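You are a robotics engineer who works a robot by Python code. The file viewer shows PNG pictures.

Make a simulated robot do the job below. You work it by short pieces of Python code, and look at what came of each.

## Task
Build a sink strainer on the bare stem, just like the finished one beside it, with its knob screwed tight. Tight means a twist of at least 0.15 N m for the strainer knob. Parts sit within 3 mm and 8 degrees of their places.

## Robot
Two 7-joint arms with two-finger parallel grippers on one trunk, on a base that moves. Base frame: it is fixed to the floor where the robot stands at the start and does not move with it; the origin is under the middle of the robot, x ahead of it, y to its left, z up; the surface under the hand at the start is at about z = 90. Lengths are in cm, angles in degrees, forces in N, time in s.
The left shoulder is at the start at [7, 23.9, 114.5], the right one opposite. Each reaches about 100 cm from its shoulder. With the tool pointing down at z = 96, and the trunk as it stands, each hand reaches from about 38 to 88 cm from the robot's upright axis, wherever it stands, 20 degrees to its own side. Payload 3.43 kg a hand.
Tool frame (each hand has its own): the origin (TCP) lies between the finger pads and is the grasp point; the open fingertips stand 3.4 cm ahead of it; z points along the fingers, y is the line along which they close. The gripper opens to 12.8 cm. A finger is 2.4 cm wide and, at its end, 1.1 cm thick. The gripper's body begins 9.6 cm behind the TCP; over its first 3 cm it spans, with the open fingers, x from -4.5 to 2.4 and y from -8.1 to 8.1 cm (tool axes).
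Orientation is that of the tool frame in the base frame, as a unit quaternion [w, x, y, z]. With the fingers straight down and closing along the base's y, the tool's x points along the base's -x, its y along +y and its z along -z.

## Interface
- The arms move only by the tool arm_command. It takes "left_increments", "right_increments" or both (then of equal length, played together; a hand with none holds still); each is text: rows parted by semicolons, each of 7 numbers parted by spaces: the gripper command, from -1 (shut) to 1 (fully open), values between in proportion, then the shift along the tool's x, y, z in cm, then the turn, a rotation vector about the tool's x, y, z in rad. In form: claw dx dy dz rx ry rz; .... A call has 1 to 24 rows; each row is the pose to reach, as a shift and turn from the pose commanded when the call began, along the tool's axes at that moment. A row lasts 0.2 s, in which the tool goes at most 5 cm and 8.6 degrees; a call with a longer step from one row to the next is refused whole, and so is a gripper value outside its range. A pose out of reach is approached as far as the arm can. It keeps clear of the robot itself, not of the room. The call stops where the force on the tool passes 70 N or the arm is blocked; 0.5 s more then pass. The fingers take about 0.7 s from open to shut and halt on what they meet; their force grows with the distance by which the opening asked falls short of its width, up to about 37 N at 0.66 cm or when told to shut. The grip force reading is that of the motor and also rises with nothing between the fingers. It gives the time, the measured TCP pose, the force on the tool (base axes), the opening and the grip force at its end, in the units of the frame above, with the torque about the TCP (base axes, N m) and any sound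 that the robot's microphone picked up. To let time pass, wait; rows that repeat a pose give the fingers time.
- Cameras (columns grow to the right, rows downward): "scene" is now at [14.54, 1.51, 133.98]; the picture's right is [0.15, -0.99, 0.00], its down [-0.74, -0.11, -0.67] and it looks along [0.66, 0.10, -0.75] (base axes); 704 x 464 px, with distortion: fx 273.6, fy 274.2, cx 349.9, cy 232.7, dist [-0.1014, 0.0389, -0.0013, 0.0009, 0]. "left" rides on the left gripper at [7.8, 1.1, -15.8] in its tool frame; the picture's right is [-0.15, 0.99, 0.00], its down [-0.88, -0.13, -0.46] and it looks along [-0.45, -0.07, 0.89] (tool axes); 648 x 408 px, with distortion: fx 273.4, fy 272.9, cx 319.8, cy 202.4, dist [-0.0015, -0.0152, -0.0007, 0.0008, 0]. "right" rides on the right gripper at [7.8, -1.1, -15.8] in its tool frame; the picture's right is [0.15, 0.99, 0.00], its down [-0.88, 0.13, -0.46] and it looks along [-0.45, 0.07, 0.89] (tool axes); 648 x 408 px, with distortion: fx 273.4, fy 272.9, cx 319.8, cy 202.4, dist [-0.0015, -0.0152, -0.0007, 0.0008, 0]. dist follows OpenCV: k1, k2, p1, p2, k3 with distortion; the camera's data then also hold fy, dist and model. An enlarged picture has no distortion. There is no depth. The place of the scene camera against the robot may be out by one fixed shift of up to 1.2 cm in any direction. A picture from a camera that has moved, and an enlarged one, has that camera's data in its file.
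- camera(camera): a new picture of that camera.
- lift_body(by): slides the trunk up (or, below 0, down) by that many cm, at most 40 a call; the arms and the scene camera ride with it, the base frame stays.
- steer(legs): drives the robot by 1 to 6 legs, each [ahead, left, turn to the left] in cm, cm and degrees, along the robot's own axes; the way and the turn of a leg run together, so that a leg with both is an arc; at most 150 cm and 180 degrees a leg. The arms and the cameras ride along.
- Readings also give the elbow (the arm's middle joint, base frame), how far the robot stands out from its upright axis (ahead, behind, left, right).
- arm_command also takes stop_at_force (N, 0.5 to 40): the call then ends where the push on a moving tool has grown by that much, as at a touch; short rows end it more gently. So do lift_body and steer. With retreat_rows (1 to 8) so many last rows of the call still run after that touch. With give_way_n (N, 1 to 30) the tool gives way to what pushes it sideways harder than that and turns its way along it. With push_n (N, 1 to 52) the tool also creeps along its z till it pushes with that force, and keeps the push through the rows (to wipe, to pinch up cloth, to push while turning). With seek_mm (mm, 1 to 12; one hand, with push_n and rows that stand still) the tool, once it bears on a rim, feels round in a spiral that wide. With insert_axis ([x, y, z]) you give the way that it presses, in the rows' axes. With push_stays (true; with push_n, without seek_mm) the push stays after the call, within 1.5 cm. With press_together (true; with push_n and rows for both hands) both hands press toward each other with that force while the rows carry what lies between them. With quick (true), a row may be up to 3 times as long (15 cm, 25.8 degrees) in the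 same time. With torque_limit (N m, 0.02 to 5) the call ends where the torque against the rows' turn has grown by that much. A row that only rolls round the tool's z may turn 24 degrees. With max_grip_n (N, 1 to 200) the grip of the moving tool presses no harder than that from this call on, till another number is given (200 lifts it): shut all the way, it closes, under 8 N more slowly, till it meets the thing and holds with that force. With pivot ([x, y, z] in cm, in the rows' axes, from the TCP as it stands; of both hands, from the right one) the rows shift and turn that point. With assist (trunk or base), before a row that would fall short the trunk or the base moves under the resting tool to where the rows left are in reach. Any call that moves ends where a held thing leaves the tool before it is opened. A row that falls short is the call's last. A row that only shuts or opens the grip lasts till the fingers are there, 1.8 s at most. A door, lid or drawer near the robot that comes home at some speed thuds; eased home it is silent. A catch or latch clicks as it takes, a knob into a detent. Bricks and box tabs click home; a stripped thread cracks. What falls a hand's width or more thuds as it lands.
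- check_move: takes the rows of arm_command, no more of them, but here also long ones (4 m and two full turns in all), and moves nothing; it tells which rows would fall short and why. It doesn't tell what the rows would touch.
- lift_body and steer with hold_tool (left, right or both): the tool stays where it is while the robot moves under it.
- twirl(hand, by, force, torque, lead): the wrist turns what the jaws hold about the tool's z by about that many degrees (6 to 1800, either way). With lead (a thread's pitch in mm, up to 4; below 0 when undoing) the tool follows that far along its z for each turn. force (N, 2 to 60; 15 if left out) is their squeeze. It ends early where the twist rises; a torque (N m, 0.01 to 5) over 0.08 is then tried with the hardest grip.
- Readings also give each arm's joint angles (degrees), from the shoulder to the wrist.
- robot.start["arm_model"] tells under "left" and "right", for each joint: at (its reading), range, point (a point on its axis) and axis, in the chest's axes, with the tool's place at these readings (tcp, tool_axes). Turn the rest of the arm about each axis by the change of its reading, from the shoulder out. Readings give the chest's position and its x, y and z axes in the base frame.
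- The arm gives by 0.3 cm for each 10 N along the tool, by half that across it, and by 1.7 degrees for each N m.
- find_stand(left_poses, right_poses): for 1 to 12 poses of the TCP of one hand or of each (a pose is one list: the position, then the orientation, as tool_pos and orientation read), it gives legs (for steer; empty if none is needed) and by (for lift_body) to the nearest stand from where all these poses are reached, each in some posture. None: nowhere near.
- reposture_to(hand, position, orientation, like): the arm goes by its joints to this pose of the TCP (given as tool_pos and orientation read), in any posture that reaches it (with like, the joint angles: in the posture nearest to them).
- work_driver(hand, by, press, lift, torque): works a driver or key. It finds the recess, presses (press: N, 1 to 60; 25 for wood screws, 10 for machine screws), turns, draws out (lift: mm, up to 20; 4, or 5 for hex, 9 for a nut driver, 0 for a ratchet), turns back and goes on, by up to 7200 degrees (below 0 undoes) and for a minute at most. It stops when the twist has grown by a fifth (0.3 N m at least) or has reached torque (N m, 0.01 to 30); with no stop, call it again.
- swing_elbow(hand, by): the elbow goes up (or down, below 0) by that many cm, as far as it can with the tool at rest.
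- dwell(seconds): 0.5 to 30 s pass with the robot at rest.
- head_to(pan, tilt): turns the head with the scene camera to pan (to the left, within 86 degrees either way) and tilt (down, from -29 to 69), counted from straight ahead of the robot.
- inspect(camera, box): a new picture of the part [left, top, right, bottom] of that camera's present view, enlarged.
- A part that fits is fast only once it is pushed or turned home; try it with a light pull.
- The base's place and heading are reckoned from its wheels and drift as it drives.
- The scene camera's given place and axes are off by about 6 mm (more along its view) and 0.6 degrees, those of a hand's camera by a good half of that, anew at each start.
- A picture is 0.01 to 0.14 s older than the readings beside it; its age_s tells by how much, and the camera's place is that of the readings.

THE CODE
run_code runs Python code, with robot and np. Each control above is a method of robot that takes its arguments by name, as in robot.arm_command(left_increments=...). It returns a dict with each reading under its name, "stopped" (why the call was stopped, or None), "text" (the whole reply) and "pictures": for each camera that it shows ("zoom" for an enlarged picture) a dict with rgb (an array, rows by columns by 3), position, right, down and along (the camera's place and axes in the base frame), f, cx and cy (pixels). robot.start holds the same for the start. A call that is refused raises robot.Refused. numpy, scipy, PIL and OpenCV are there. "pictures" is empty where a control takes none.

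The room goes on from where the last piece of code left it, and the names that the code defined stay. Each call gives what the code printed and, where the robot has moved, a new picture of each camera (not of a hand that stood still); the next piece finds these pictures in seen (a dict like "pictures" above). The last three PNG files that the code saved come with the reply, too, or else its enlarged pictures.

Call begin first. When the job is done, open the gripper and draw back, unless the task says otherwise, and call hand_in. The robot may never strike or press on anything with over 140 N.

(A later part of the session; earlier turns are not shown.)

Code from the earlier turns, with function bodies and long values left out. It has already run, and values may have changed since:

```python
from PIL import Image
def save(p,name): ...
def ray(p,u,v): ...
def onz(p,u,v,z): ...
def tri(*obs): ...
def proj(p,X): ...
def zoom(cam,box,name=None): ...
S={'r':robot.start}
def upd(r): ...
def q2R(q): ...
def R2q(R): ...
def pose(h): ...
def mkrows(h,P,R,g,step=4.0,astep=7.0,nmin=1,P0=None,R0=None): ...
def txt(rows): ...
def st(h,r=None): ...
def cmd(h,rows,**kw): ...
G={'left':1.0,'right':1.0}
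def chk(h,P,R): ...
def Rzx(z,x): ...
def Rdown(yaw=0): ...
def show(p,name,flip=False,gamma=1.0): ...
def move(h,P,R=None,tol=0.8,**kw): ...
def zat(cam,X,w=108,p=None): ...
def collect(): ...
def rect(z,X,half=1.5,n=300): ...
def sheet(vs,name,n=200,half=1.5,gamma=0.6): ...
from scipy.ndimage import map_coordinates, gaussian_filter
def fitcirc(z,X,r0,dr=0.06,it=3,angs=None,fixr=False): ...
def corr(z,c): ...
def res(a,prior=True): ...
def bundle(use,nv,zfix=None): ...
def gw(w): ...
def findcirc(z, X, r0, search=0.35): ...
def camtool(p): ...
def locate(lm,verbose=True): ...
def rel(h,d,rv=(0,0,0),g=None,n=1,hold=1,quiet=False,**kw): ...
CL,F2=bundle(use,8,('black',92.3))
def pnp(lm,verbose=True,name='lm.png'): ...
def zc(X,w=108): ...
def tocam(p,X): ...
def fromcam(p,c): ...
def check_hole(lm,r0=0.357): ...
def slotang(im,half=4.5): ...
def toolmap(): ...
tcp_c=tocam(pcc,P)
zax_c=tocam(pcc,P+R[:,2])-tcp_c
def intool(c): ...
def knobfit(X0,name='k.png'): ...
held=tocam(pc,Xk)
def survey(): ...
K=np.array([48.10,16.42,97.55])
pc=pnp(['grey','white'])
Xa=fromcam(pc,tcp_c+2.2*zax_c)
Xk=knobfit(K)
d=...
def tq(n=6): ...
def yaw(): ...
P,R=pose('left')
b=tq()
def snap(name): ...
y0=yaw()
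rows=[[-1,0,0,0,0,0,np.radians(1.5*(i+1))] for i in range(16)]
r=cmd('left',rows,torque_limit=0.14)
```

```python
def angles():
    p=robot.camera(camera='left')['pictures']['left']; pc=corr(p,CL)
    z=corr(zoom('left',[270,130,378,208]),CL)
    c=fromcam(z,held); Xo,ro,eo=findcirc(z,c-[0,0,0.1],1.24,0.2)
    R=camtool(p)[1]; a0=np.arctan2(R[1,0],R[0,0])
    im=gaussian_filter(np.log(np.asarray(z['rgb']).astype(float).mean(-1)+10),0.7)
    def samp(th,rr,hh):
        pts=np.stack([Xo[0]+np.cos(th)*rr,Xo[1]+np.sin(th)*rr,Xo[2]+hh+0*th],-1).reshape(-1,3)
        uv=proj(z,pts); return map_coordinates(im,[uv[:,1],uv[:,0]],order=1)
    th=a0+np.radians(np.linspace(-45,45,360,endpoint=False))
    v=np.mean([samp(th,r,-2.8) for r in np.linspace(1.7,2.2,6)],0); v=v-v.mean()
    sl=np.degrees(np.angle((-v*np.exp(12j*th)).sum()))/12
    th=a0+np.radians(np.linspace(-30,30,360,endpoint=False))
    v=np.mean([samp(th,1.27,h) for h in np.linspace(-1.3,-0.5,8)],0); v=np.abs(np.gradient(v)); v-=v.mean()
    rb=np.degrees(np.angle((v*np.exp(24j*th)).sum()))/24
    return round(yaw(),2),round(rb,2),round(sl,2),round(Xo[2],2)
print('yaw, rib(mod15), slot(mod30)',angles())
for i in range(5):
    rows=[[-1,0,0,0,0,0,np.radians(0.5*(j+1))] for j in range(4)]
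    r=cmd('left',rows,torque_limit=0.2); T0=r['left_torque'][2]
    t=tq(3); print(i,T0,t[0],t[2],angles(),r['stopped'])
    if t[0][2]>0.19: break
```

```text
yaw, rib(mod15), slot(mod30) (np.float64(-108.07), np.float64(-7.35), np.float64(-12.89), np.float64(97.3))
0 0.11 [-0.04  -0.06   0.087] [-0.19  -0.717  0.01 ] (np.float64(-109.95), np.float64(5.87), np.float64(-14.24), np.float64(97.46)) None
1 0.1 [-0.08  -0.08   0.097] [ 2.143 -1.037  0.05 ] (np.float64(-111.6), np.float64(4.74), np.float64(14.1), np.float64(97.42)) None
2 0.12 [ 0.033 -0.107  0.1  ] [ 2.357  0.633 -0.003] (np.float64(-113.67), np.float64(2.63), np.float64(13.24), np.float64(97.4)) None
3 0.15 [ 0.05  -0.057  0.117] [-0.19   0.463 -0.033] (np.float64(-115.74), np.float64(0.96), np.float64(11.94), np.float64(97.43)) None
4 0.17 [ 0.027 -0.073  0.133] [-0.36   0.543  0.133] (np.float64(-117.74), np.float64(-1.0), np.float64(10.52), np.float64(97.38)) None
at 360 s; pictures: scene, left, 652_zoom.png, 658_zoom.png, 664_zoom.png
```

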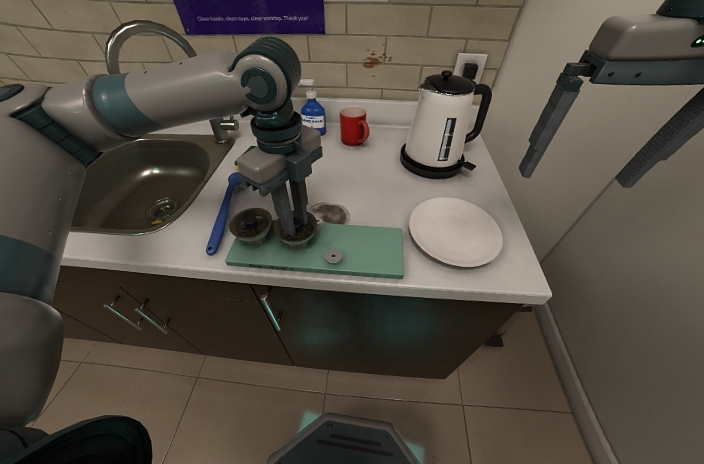

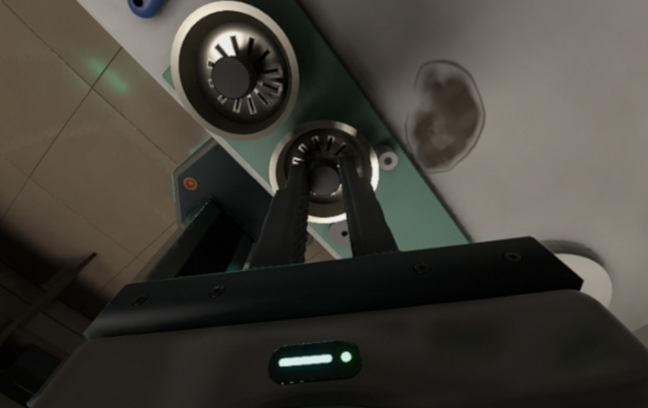

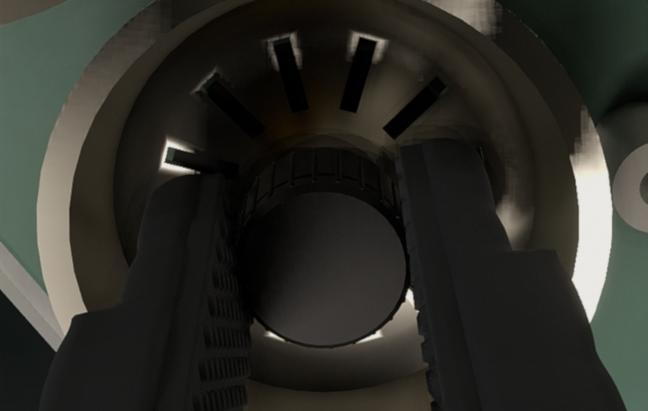

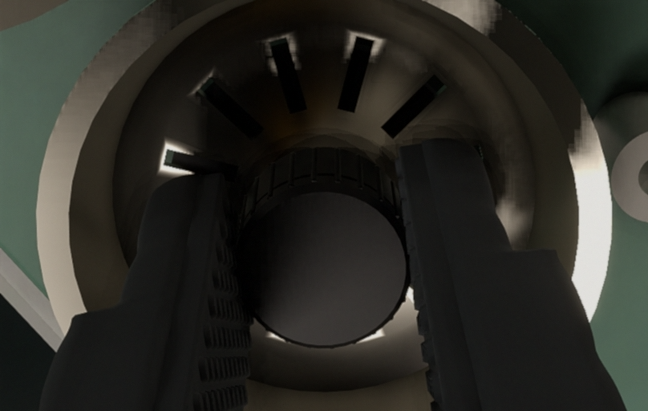

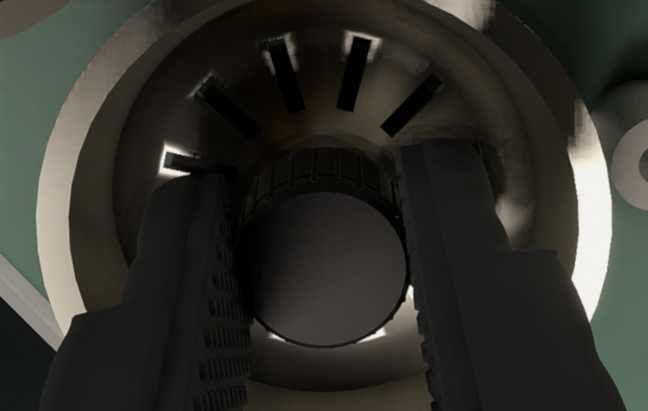

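```python
for i in range(8):
    rows=[[-1,0,0,0,0,0,np.radians(0.5*(j+1))] for j in range(4)]
    r=cmd('left',rows,torque_limit=0.15); T0=r['left_torque'][2]
    t=tq(4); print(i,T0,t[0],t[2],[float(a) for a in angles()],r['stopped'],[k for k in r if 'sound' in k or 'hear' in k])
    if t[0][2]>0.205 or r['stopped']: break
s=snap('a.png')
```

```text
0 0.14 [ 0.055 -0.05   0.092] [-0.2    0.677  0.05 ] [-119.85, -3.09, 9.37, 97.41] None []
1 0.14 [ 0.033 -0.103  0.107] [0.45  0.485 0.08 ] [-121.85, -5.01, 8.36, 97.47] None []
2 0.15 [-0.035 -0.07   0.082] [ 0.04  -0.715  0.105] [-123.54, -6.7, 7.53, 97.46] None []
3 0.07 [-0.005 -0.04   0.088] [ 1.34  -0.282 -0.757] [-125.75, 6.4, 6.42, 97.62] None []
4 0.14 [0.025 0.065 0.095] [0.035 0.212 0.133] [-127.9, 5.09, 5.85, 97.57] None []
5 0.14 [-0.03  -0.115  0.105] [ 0.863 -0.575  0.1  ] [-129.84, 2.96, 4.28, 97.44] None []
6 0.1 [-0.08  -0.065  0.115] [ 1.802 -0.967 -0.083] [-131.84, 1.34, 3.56, 97.51] None []
7 0.13 [-0.065 -0.06   0.08 ] [-0.143 -0.83   0.11 ] [-133.85, 0.36, 2.71, 97.36] None []
at 387 s; pictures: scene, left, a.png
```

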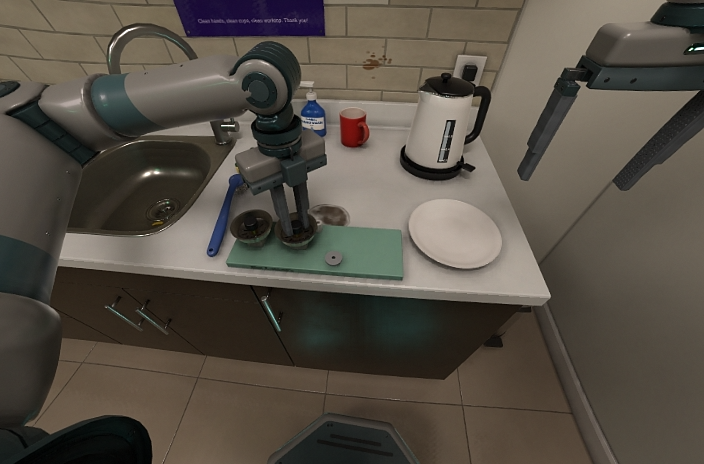

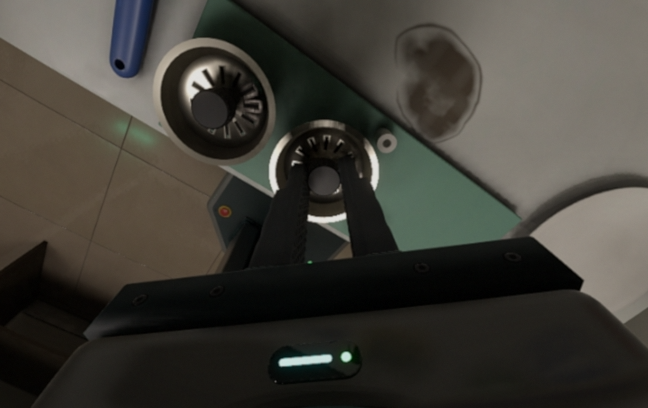

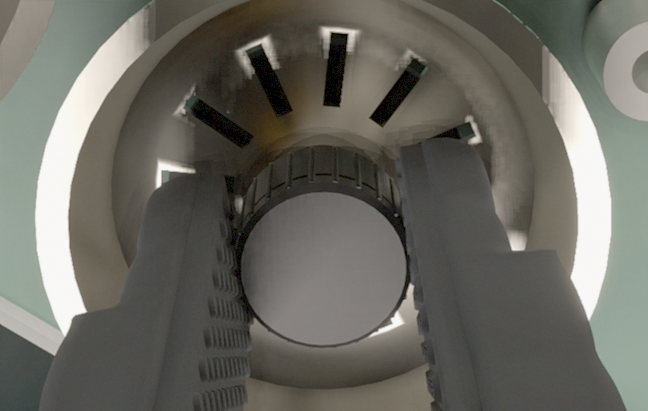

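```python
for i in range(6):
    rows=[[-1,0,0,0,0,0,np.radians(0.5*(j+1))] for j in range(20)]
    r=cmd('left',rows,torque_limit=0.22); T0=r['left_torque'][2]
    t=tq(5); print(i,T0,t[0],t[2],[float(a) for a in angles()],r['stopped'],[l for l in r['text'].split('\n') if 'sound' in l or 'hear' in l or 'crack' in l])
    if t[0][2]>0.195 or r['stopped']: break
s=snap('a.png'); st('left')
```

```text
0 0.17 [-0.04  -0.154  0.12 ] [ 2.642 -0.79   2.212] [-143.78, 3.49, -3.37, 97.51] None []
1 0.22 [-0.072 -0.062  0.296] [ 0.19  -1.218  2.27 ] [-153.65, 2.59, -4.12, 97.44] None []
t 402.7 left pos [48.08, 16.41, 99.73] q [-0.005, 0.974, 0.228, 0.001] F [0.4, -1.1, 1.7] T [-0.08, -0.1, 0.31] w 2.38 gf 27.2 J [91.3, 39.9, -77.7, 124.3, 98.2, -100.7, -68.3] stop None
at 403 s; pictures: scene, left, a.png
```

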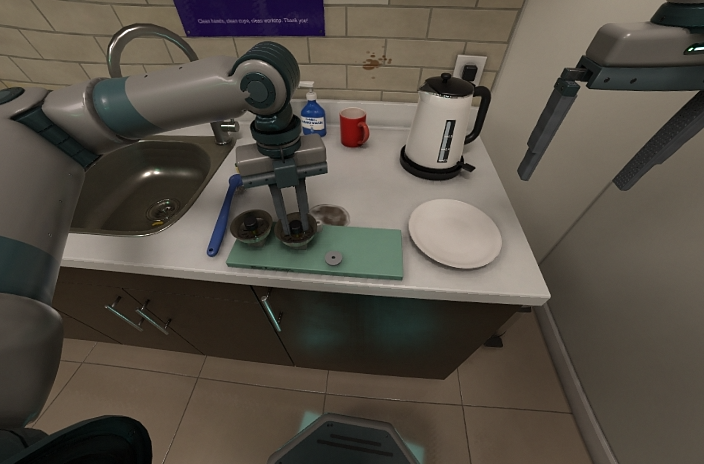

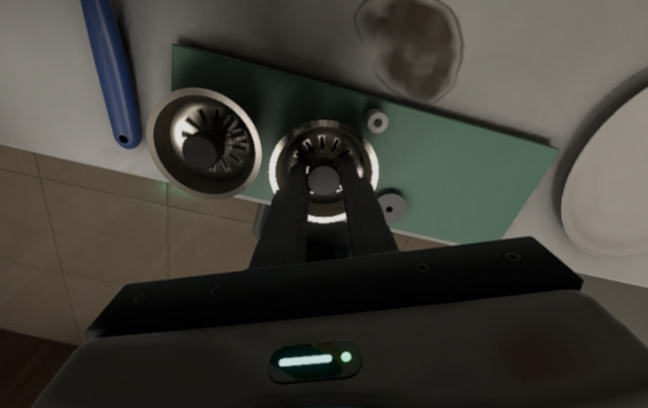

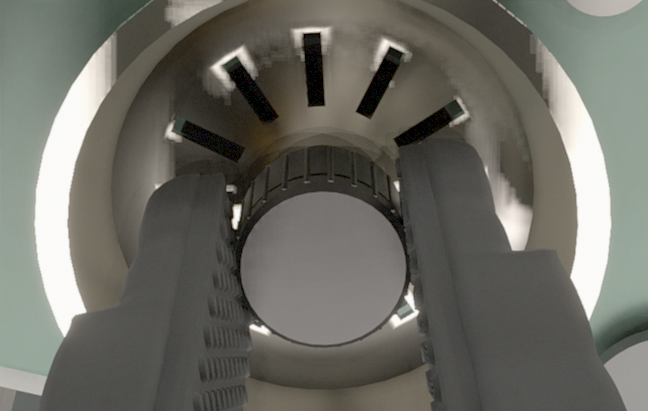

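```python
rel('left',[0,0,0],g=gw(3.3),hold=3)
rel('left',[0,0,4.5],n=5)
upd(robot.swing_elbow(hand='left',by=12))
rows=[[1,0,0,0,0,0,-np.radians(15*(i+1))] for i in range(10)]; G['left']=1
cmd('left',rows,max_grip_n=200)
move('left',[52.5,20.5,105],Rdown(4),hold=3)
pc=pnp(['grey','white'])
res={}
for n,c in [('new',[48.12,16.45]),('model',[47.5,25.4])]:
    z=zc([*c,95.8],150)
    Xr,r,e=findcirc(z,[*c,96.6],4.13,0.4); print(n,'rim',Xr,r,e)
    A=rect(z,[Xr[0],Xr[1],94.5],4.5,450); print('slots',slotang(A)); res[n]=A
    z2=zc([*c,97.3]); print('knob',findcirc(z2,[Xr[0],Xr[1],97.25],1.24,0.3))
Image.fromarray(((np.hstack([res['model'],res['new']])/255.)**0.6*255).astype(np.uint8)).save('c.png')
show(zat('scene',[47.8,20.9,95.5],110),'b.png',False,0.6)
```

```text
t 403.9 left pos [48.07, 16.42, 99.72] q [-0.008, 0.974, 0.226, -0.001] F [-0.1, -0.1, 0.2] T [-0.03, 0.0, 0.01] w 3.27 gf 0.0 J [91.4, 39.6, -77.8, 124.1, 98.3, -101.0, -68.5] stop None
t 405.4 left pos [48.14, 16.43, 104.21] q [-0.008, 0.974, 0.226, -0.001] F [-0.6, -0.1, 0.2] T [-0.01, 0.0, 0.0] w 3.27 gf 0.0 J [98.4, 39.5, -79.4, 122.5, 104.2, -100.6, -69.1] stop None
t 410.5 left pos [52.6, 20.51, 104.96] q [0.002, -0.038, 0.999, -0.004] F [-0.4, -0.5, 0.6] T [0.03, 0.01, -0.01] w 12.8 gf 0.1 J [132.5, 37.7, -126.4, 115.5, 117.5, -70.5, 66.6] stop None
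  grey off [-0.057 -0.243] r 0.352 e 0.0020 True
  white off [-0.029 -0.223] r 0.352 e 0.0020 True
pnp [-0.166  0.008 -0.089] [ 0.013 -0.07  -0.025] res [-0.002 -0.001  0.001  0.001]
new rim [48.147 16.476 96.6  ] 4.126615955089651 0.002366380655090849
slots (np.float64(5.692891914389551), np.float64(0.3049891138910882))
knob (array([48.115, 16.413, 97.25 ]), np.float64(1.2495433591599447), np.float64(0.004718874227822878))
model rim [47.517 25.353 96.6  ] 4.133681147836611 0.0018800200801756262
slots (np.float64(3.471978418185925), np.float64(0.2946690264928542))
knob (array([47.527, 25.377, 97.25 ]), np.float64(1.2673530139765852), np.float64(0.007724883937305945))
at 411 s; pictures: scene, left, lm.png, c.png, b.png
```

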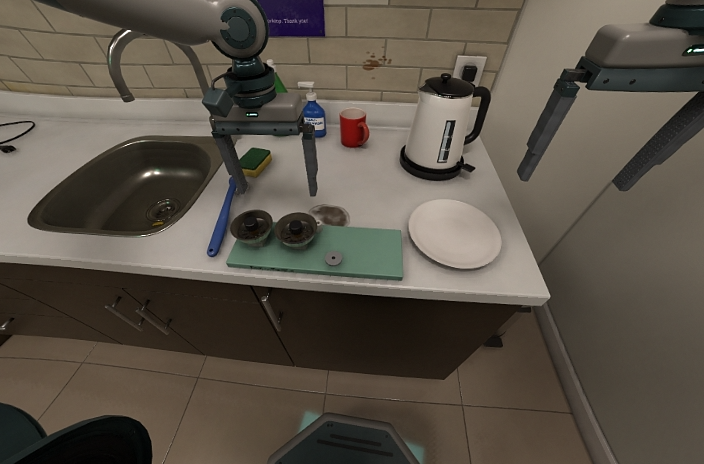

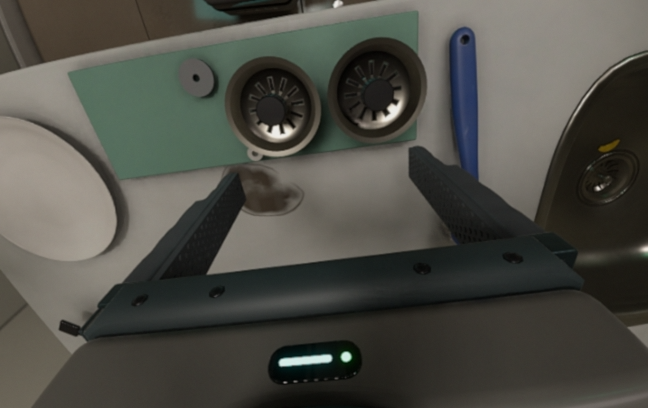

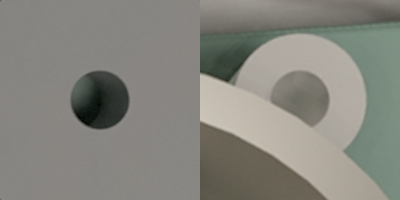

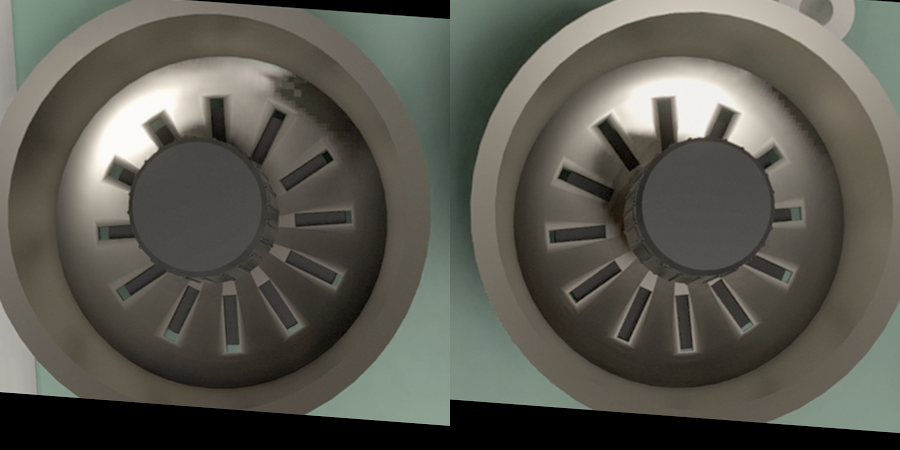

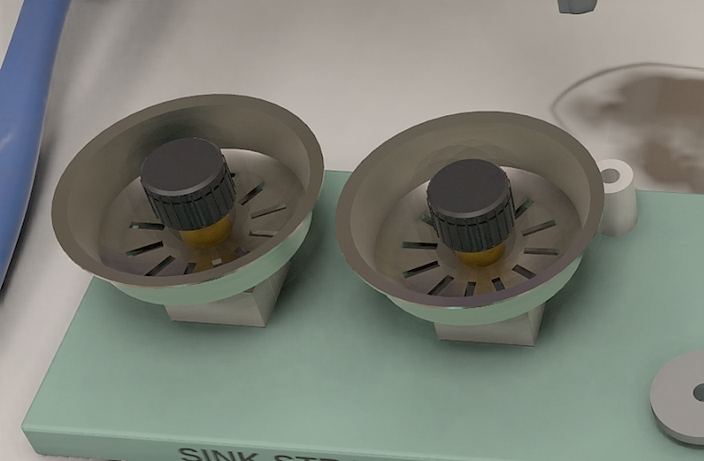

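```python
move('left',[48.1,16.35,103],Rdown(45),g=gw(3.3),hold=3,max_grip_n=200)
pc=pnp(['grey','white'],False); Xa=fromcam(pc,tcp_c+2.2*zax_c); print(Xa, fromcam(pc,zax_c)-pc['position'])
K=np.array([48.11,16.41,97.4])
d=K+[0,0,0.9]-Xa
rel('left',d,n=6,hold=2,stop_at_force=3); assert not S['r']['stopped']
pc=pnp(['grey','white'],False); Xa=fromcam(pc,tcp_c+2.2*zax_c); print(Xa)
d=K-Xa; assert np.linalg.norm(d[:2])<0.3
rel('left',[d[0]*.7,d[1]*.7,d[2]],n=5,hold=2,stop_at_force=3); assert not S['r']['stopped']
pc=pnp(['grey','white'],False); Xa=fromcam(pc,tcp_c+2.2*zax_c); print(Xa)
print('open',tq(4),[float(a) for a in angles()])
rel('left',[0,0,0],g=-1,hold=4,max_grip_n=30)
print('gripped',tq(4),[float(a) for a in angles()])
for i in range(9):
    rows=[[-1,0,0,0,0,0,np.radians(0.5*(j+1))] for j in range(4)]
    r=cmd('left',rows,torque_limit=0.2); T0=r['left_torque'][2]
    t=tq(4); print(i,T0,t[0],t[2],[float(a) for a in angles()],r['stopped'])
    if t[0][2]>0.2 or r['stopped']: break
s=snap('a.png')
```

```text
t 412.4 left pos [47.99, 16.33, 102.94] q [-0.001, -0.382, 0.924, 0.004] F [0.6, -0.2, 0.9] T [0.01, 0.0, 0.03] w 3.34 gf 0.0 J [131.6, 33.9, -124.5, 123.4, 115.6, -66.6, 118.4] stop None
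[ 47.963  16.442 100.746] [-0.005  0.005 -1.   ]
t 414.2 left pos [48.19, 16.37, 100.69] q [-0.002, -0.381, 0.924, 0.003] F [-0.5, 0.1, 0.0] T [0.04, -0.01, 0.01] w 3.34 gf 0.1 J [129.3, 33.5, -125.6, 124.0, 112.6, -64.6, 119.9] stop None
[48.119 16.379 98.403]
t 415.8 left pos [48.21, 16.34, 99.56] q [-0.002, -0.381, 0.924, 0.003] F [0.1, -0.1, -0.2] T [-0.03, -0.04, 0.0] w 3.34 gf 0.0 J [128.3, 33.3, -126.1, 124.4, 111.1, -63.6, 120.7] stop None
[48.113 16.388 97.335]
open (array([ 0.015, -0.005,  0.002]), np.float64(0.021650635094610963), array([-0.107, -0.037, -0.085])) [44.82, -3.83, 5.46, 97.24]
t 419.4 left pos [48.21, 16.32, 99.58] q [0.001, -0.381, 0.924, 0.002] F [0.8, -0.9, -0.7] T [-0.07, -0.02, 0.04] w 2.39 gf 29.0 J [128.4, 33.3, -126.1, 124.7, 110.7, -63.5, 121.1] stop None
gripped (array([-0.055, -0.025,  0.   ]), np.float64(0.007071067811865475), array([ 0.27 , -0.708, -0.08 ])) [44.82, -4.3, 4.85, 97.26]
0 0.0 [-0.025  0.083  0.003] [-1.46  -0.135 -0.198] [42.82, -6.14, 2.54, 97.41] None
1 0.03 [-0.065 -0.042  0.015] [ 0.395 -0.542  2.29 ] [40.86, 6.74, 0.68, 97.2] None
2 0.02 [0.105 0.    0.007] [0.073 1.58  0.177] [38.65, 4.98, -1.23, 97.25] None
3 0.02 [-0.057 -0.035 -0.005] [ 0.043 -0.843  2.08 ] [36.83, 2.77, -2.99, 97.29] None
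4 0.04 [-0.045 -0.025  0.065] [ 0.068 -0.625  2.192] [34.8, 1.02, -4.72, 97.13] None
5 0.1 [ 0.058 -0.018  0.095] [-0.735  0.785 -0.142] [33.1, -0.81, -6.41, 97.35] None
6 0.19 [0.087 0.11  0.165] [0.495 1.438 0.02 ] [31.32, -2.52, -8.17, 97.52] None
7 0.21 [0.077 0.105 0.223] [0.305 1.342 1.127] [29.54, -2.74, -8.98, 97.18] None
at 448 s; pictures: scene, left, lm.png, a.png
```

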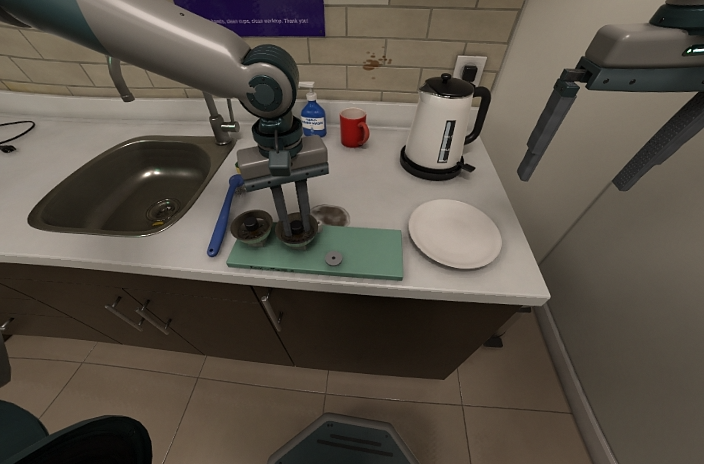

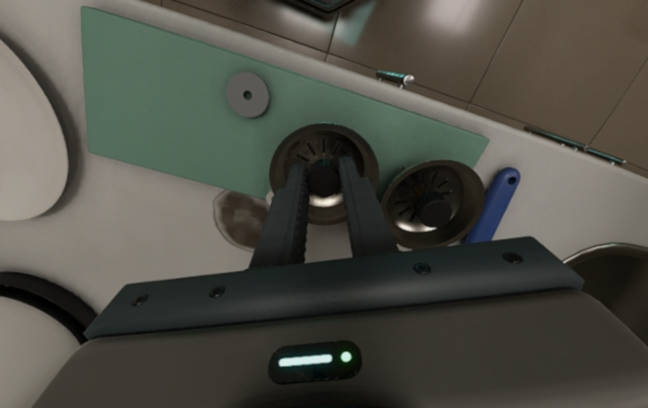

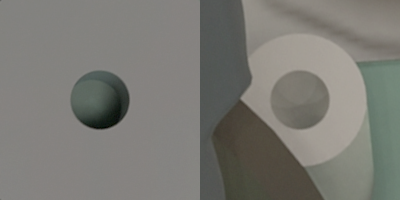

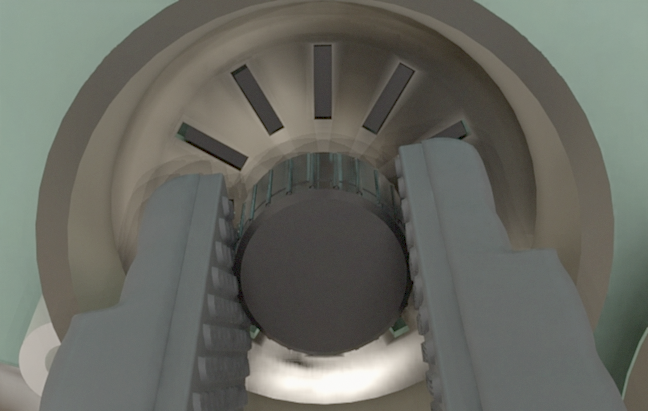

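```python
for i in range(5):
    rows=[[-1,0,0,0,0,0,-np.radians(0.5*(j+1))] for j in range(4)]
    r=cmd('left',rows); T0=r['left_torque'][2]
    t=tq(4); a=[float(a) for a in angles()]; print(i,T0,t[0],t[2],a,r['stopped'])
    if t[0][2]<-0.03 or a[2]>0.5: break
rel('left',[0,0,0],g=gw(3.3),hold=3)
print([float(a) for a in angles()])
rel('left',[0,0,5],n=6)
move('left',[52.5,20.5,105],Rdown(4),g=1,hold=3,max_grip_n=200)
pc=pnp(['grey','white'])
res={}
for n,c in [('new',[48.12,16.45]),('model',[47.5,25.4])]:
    z=zc([*c,95.8],150)
    Xr,r,e=findcirc(z,[*c,96.6],4.13,0.4); print(n,'rim',Xr,r,e)
    A=rect(z,[Xr[0],Xr[1],94.5],4.5,450); print('slots',slotang(A)); res[n]=A
    z2=zc([*c,97.3]); print('knob',findcirc(z2,[Xr[0],Xr[1],97.25],1.24,0.3))
Image.fromarray(((np.hstack([res['model'],res['new']])/255.)**0.6*255).astype(np.uint8)).save('c.png')
show(zat('scene',[47.8,20.9,95.5],110),'b.png',False,0.6)
```

```text
0 0.1 [0.065 0.062 0.1  ] [ 0.328  0.802 -1.208] [30.96, -0.81, -6.98, 97.31] None
1 0.07 [-0.005  0.023  0.055] [ 0.162 -0.507  0.73 ] [32.88, 0.81, -5.31, 97.37] None
2 0.03 [-0.053  0.045  0.01 ] [-0.972 -0.345  0.073] [34.91, 2.72, -3.32, 97.24] None
3 -0.01 [-0.04   0.007 -0.015] [-0.203 -0.605  0.103] [36.83, 4.8, -0.95, 97.28] None
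4 0.0 [0.013 0.077 0.005] [-1.188  0.4   -0.005] [38.54, 6.16, 0.05, 97.34] None
t 465.1 left pos [48.21, 16.14, 99.57] q [-0.001, -0.335, 0.942, 0.003] F [0.0, -0.5, -0.2] T [-0.02, 0.0, -0.01] w 3.28 gf 0.1 J [127.7, 33.5, -125.1, 124.5, 110.6, -64.6, 115.4] stop None
[39.15, 6.42, 0.6, 97.37]
t 466.8 left pos [48.24, 16.25, 104.68] q [0.001, -0.333, 0.943, 0.002] F [-0.4, -0.2, 0.1] T [0.02, 0.0, 0.01] w 3.28 gf 0.2 J [132.0, 34.3, -122.1, 122.1, 117.1, -69.3, 111.8] stop None
t 468.4 left pos [52.33, 20.58, 104.96] q [0.0, -0.034, 0.999, 0.0] F [0.5, 0.4, -0.4] T [-0.03, -0.01, -0.02] w 12.79 gf 0.1 J [127.0, 40.4, -118.1, 115.6, 114.0, -76.7, 69.3] stop None
  grey off [ 0.002 -0.068] r 0.354 e 0.0019 True
  white off [ 0.006 -0.081] r 0.354 e 0.0018 True
pnp [-0.064  0.006  0.01 ] [-0.014 -0.03   0.029] res [ 0.003 -0.001 -0.004  0.001]
new rim [48.184 16.427 96.6  ] 4.1298426770651036 0.0018033127463707784
slots (np.float64(1.1358572018984157), np.float64(0.3133881435534627))
knob (array([48.129, 16.38 , 97.25 ]), np.float64(1.271489416830205), np.float64(0.008198819059037743))
model rim [47.515 25.363 96.6  ] 4.137543722157705 0.0020691322618526797
slots (np.float64(3.4925755350381156), np.float64(0.28794483298496826))
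knob (array([47.524, 25.38 , 97.25 ]), np.float64(1.2790191581683876), np.float64(0.007914738892731837))
at 468 s; pictures: scene, left, lm.png, c.png, b.png
```

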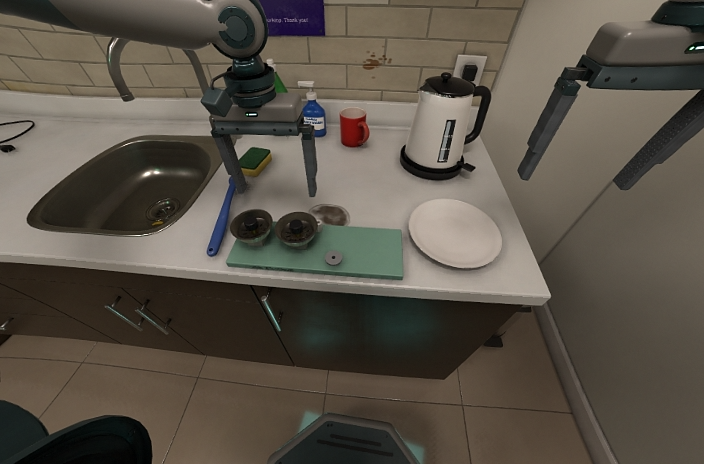

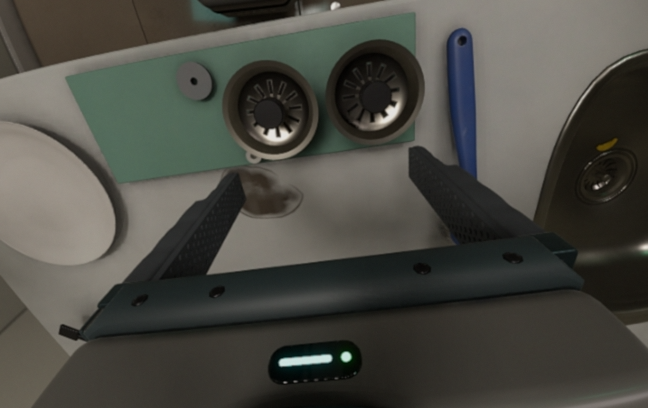

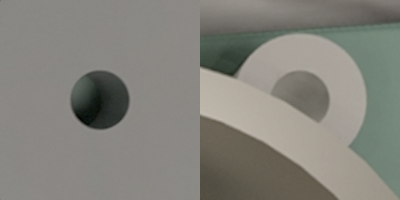

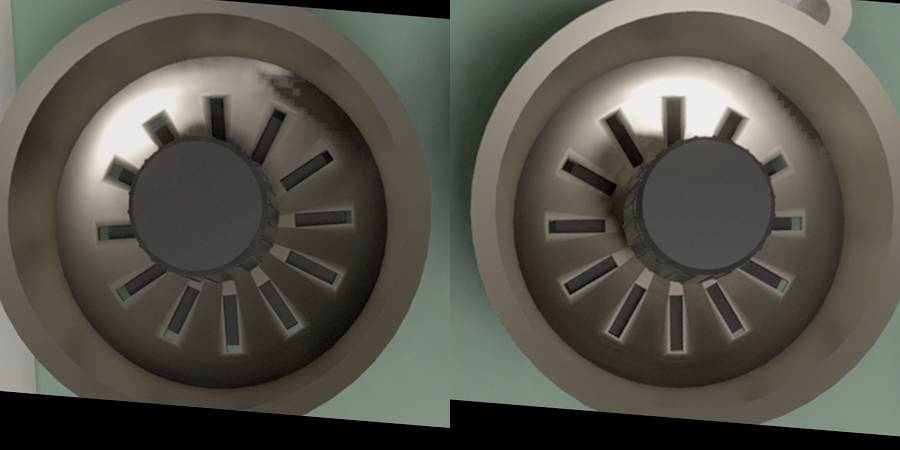

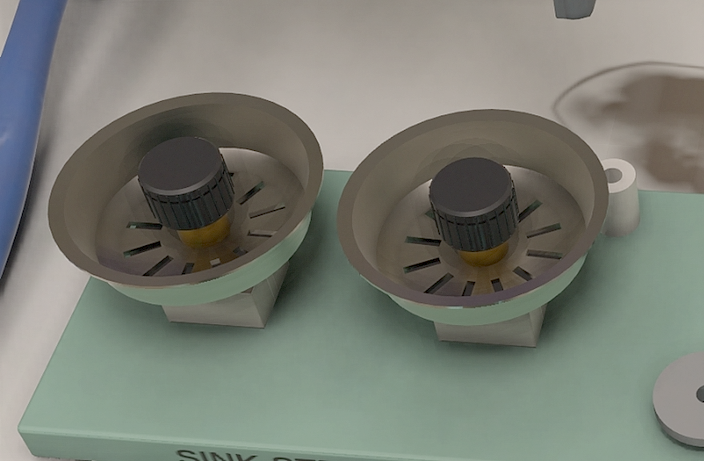

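```python
move('left',[50,24,115],Rdown(0),g=1)
move('left',[48,30,122],Rdown(0),g=1)
upd(robot.dwell(seconds=2))
show(zoom('scene',[215,190,415,290]),'a.png',False,0.7)
```

```text
t 469.6 left pos [50.21, 23.92, 114.82] q [0.0, -0.003, 1.0, -0.001] F [-0.6, -0.8, -0.4] T [-0.01, 0.01, -0.01] w 12.79 gf 0.1 J [136.1, 44.5, -114.7, 112.4, 122.6, -87.4, 60.4] stop None
t 471.0 left pos [47.83, 30.04, 121.98] q [0.0, 0.002, 1.0, -0.001] F [-0.4, -0.1, 0.0] T [0.0, 0.01, -0.02] w 12.79 gf 0.2 J [143.2, 50.6, -113.2, 108.0, 126.4, -98.9, 53.4] stop None
at 473 s; pictures: scene, left, a.png
```

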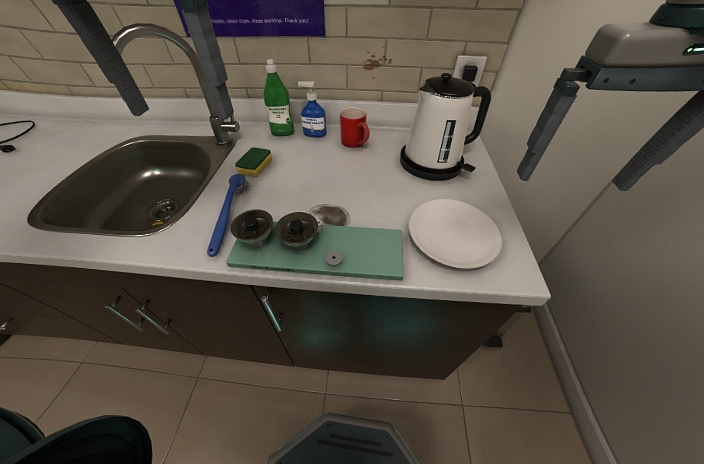

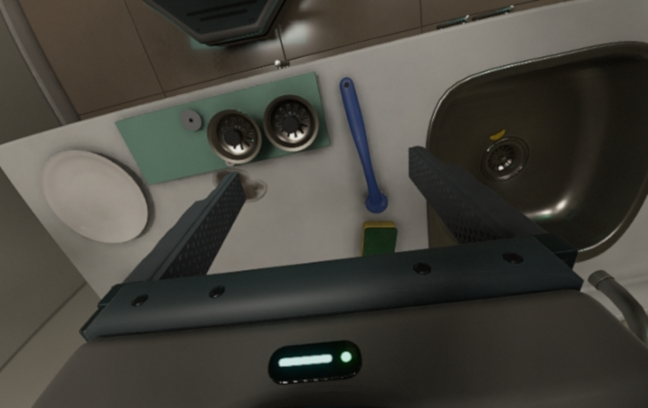

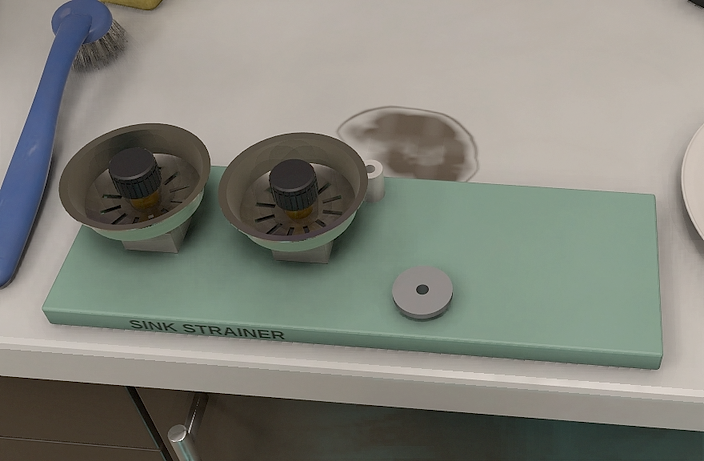

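Request:
hand_in()

```text
Handed in.
```

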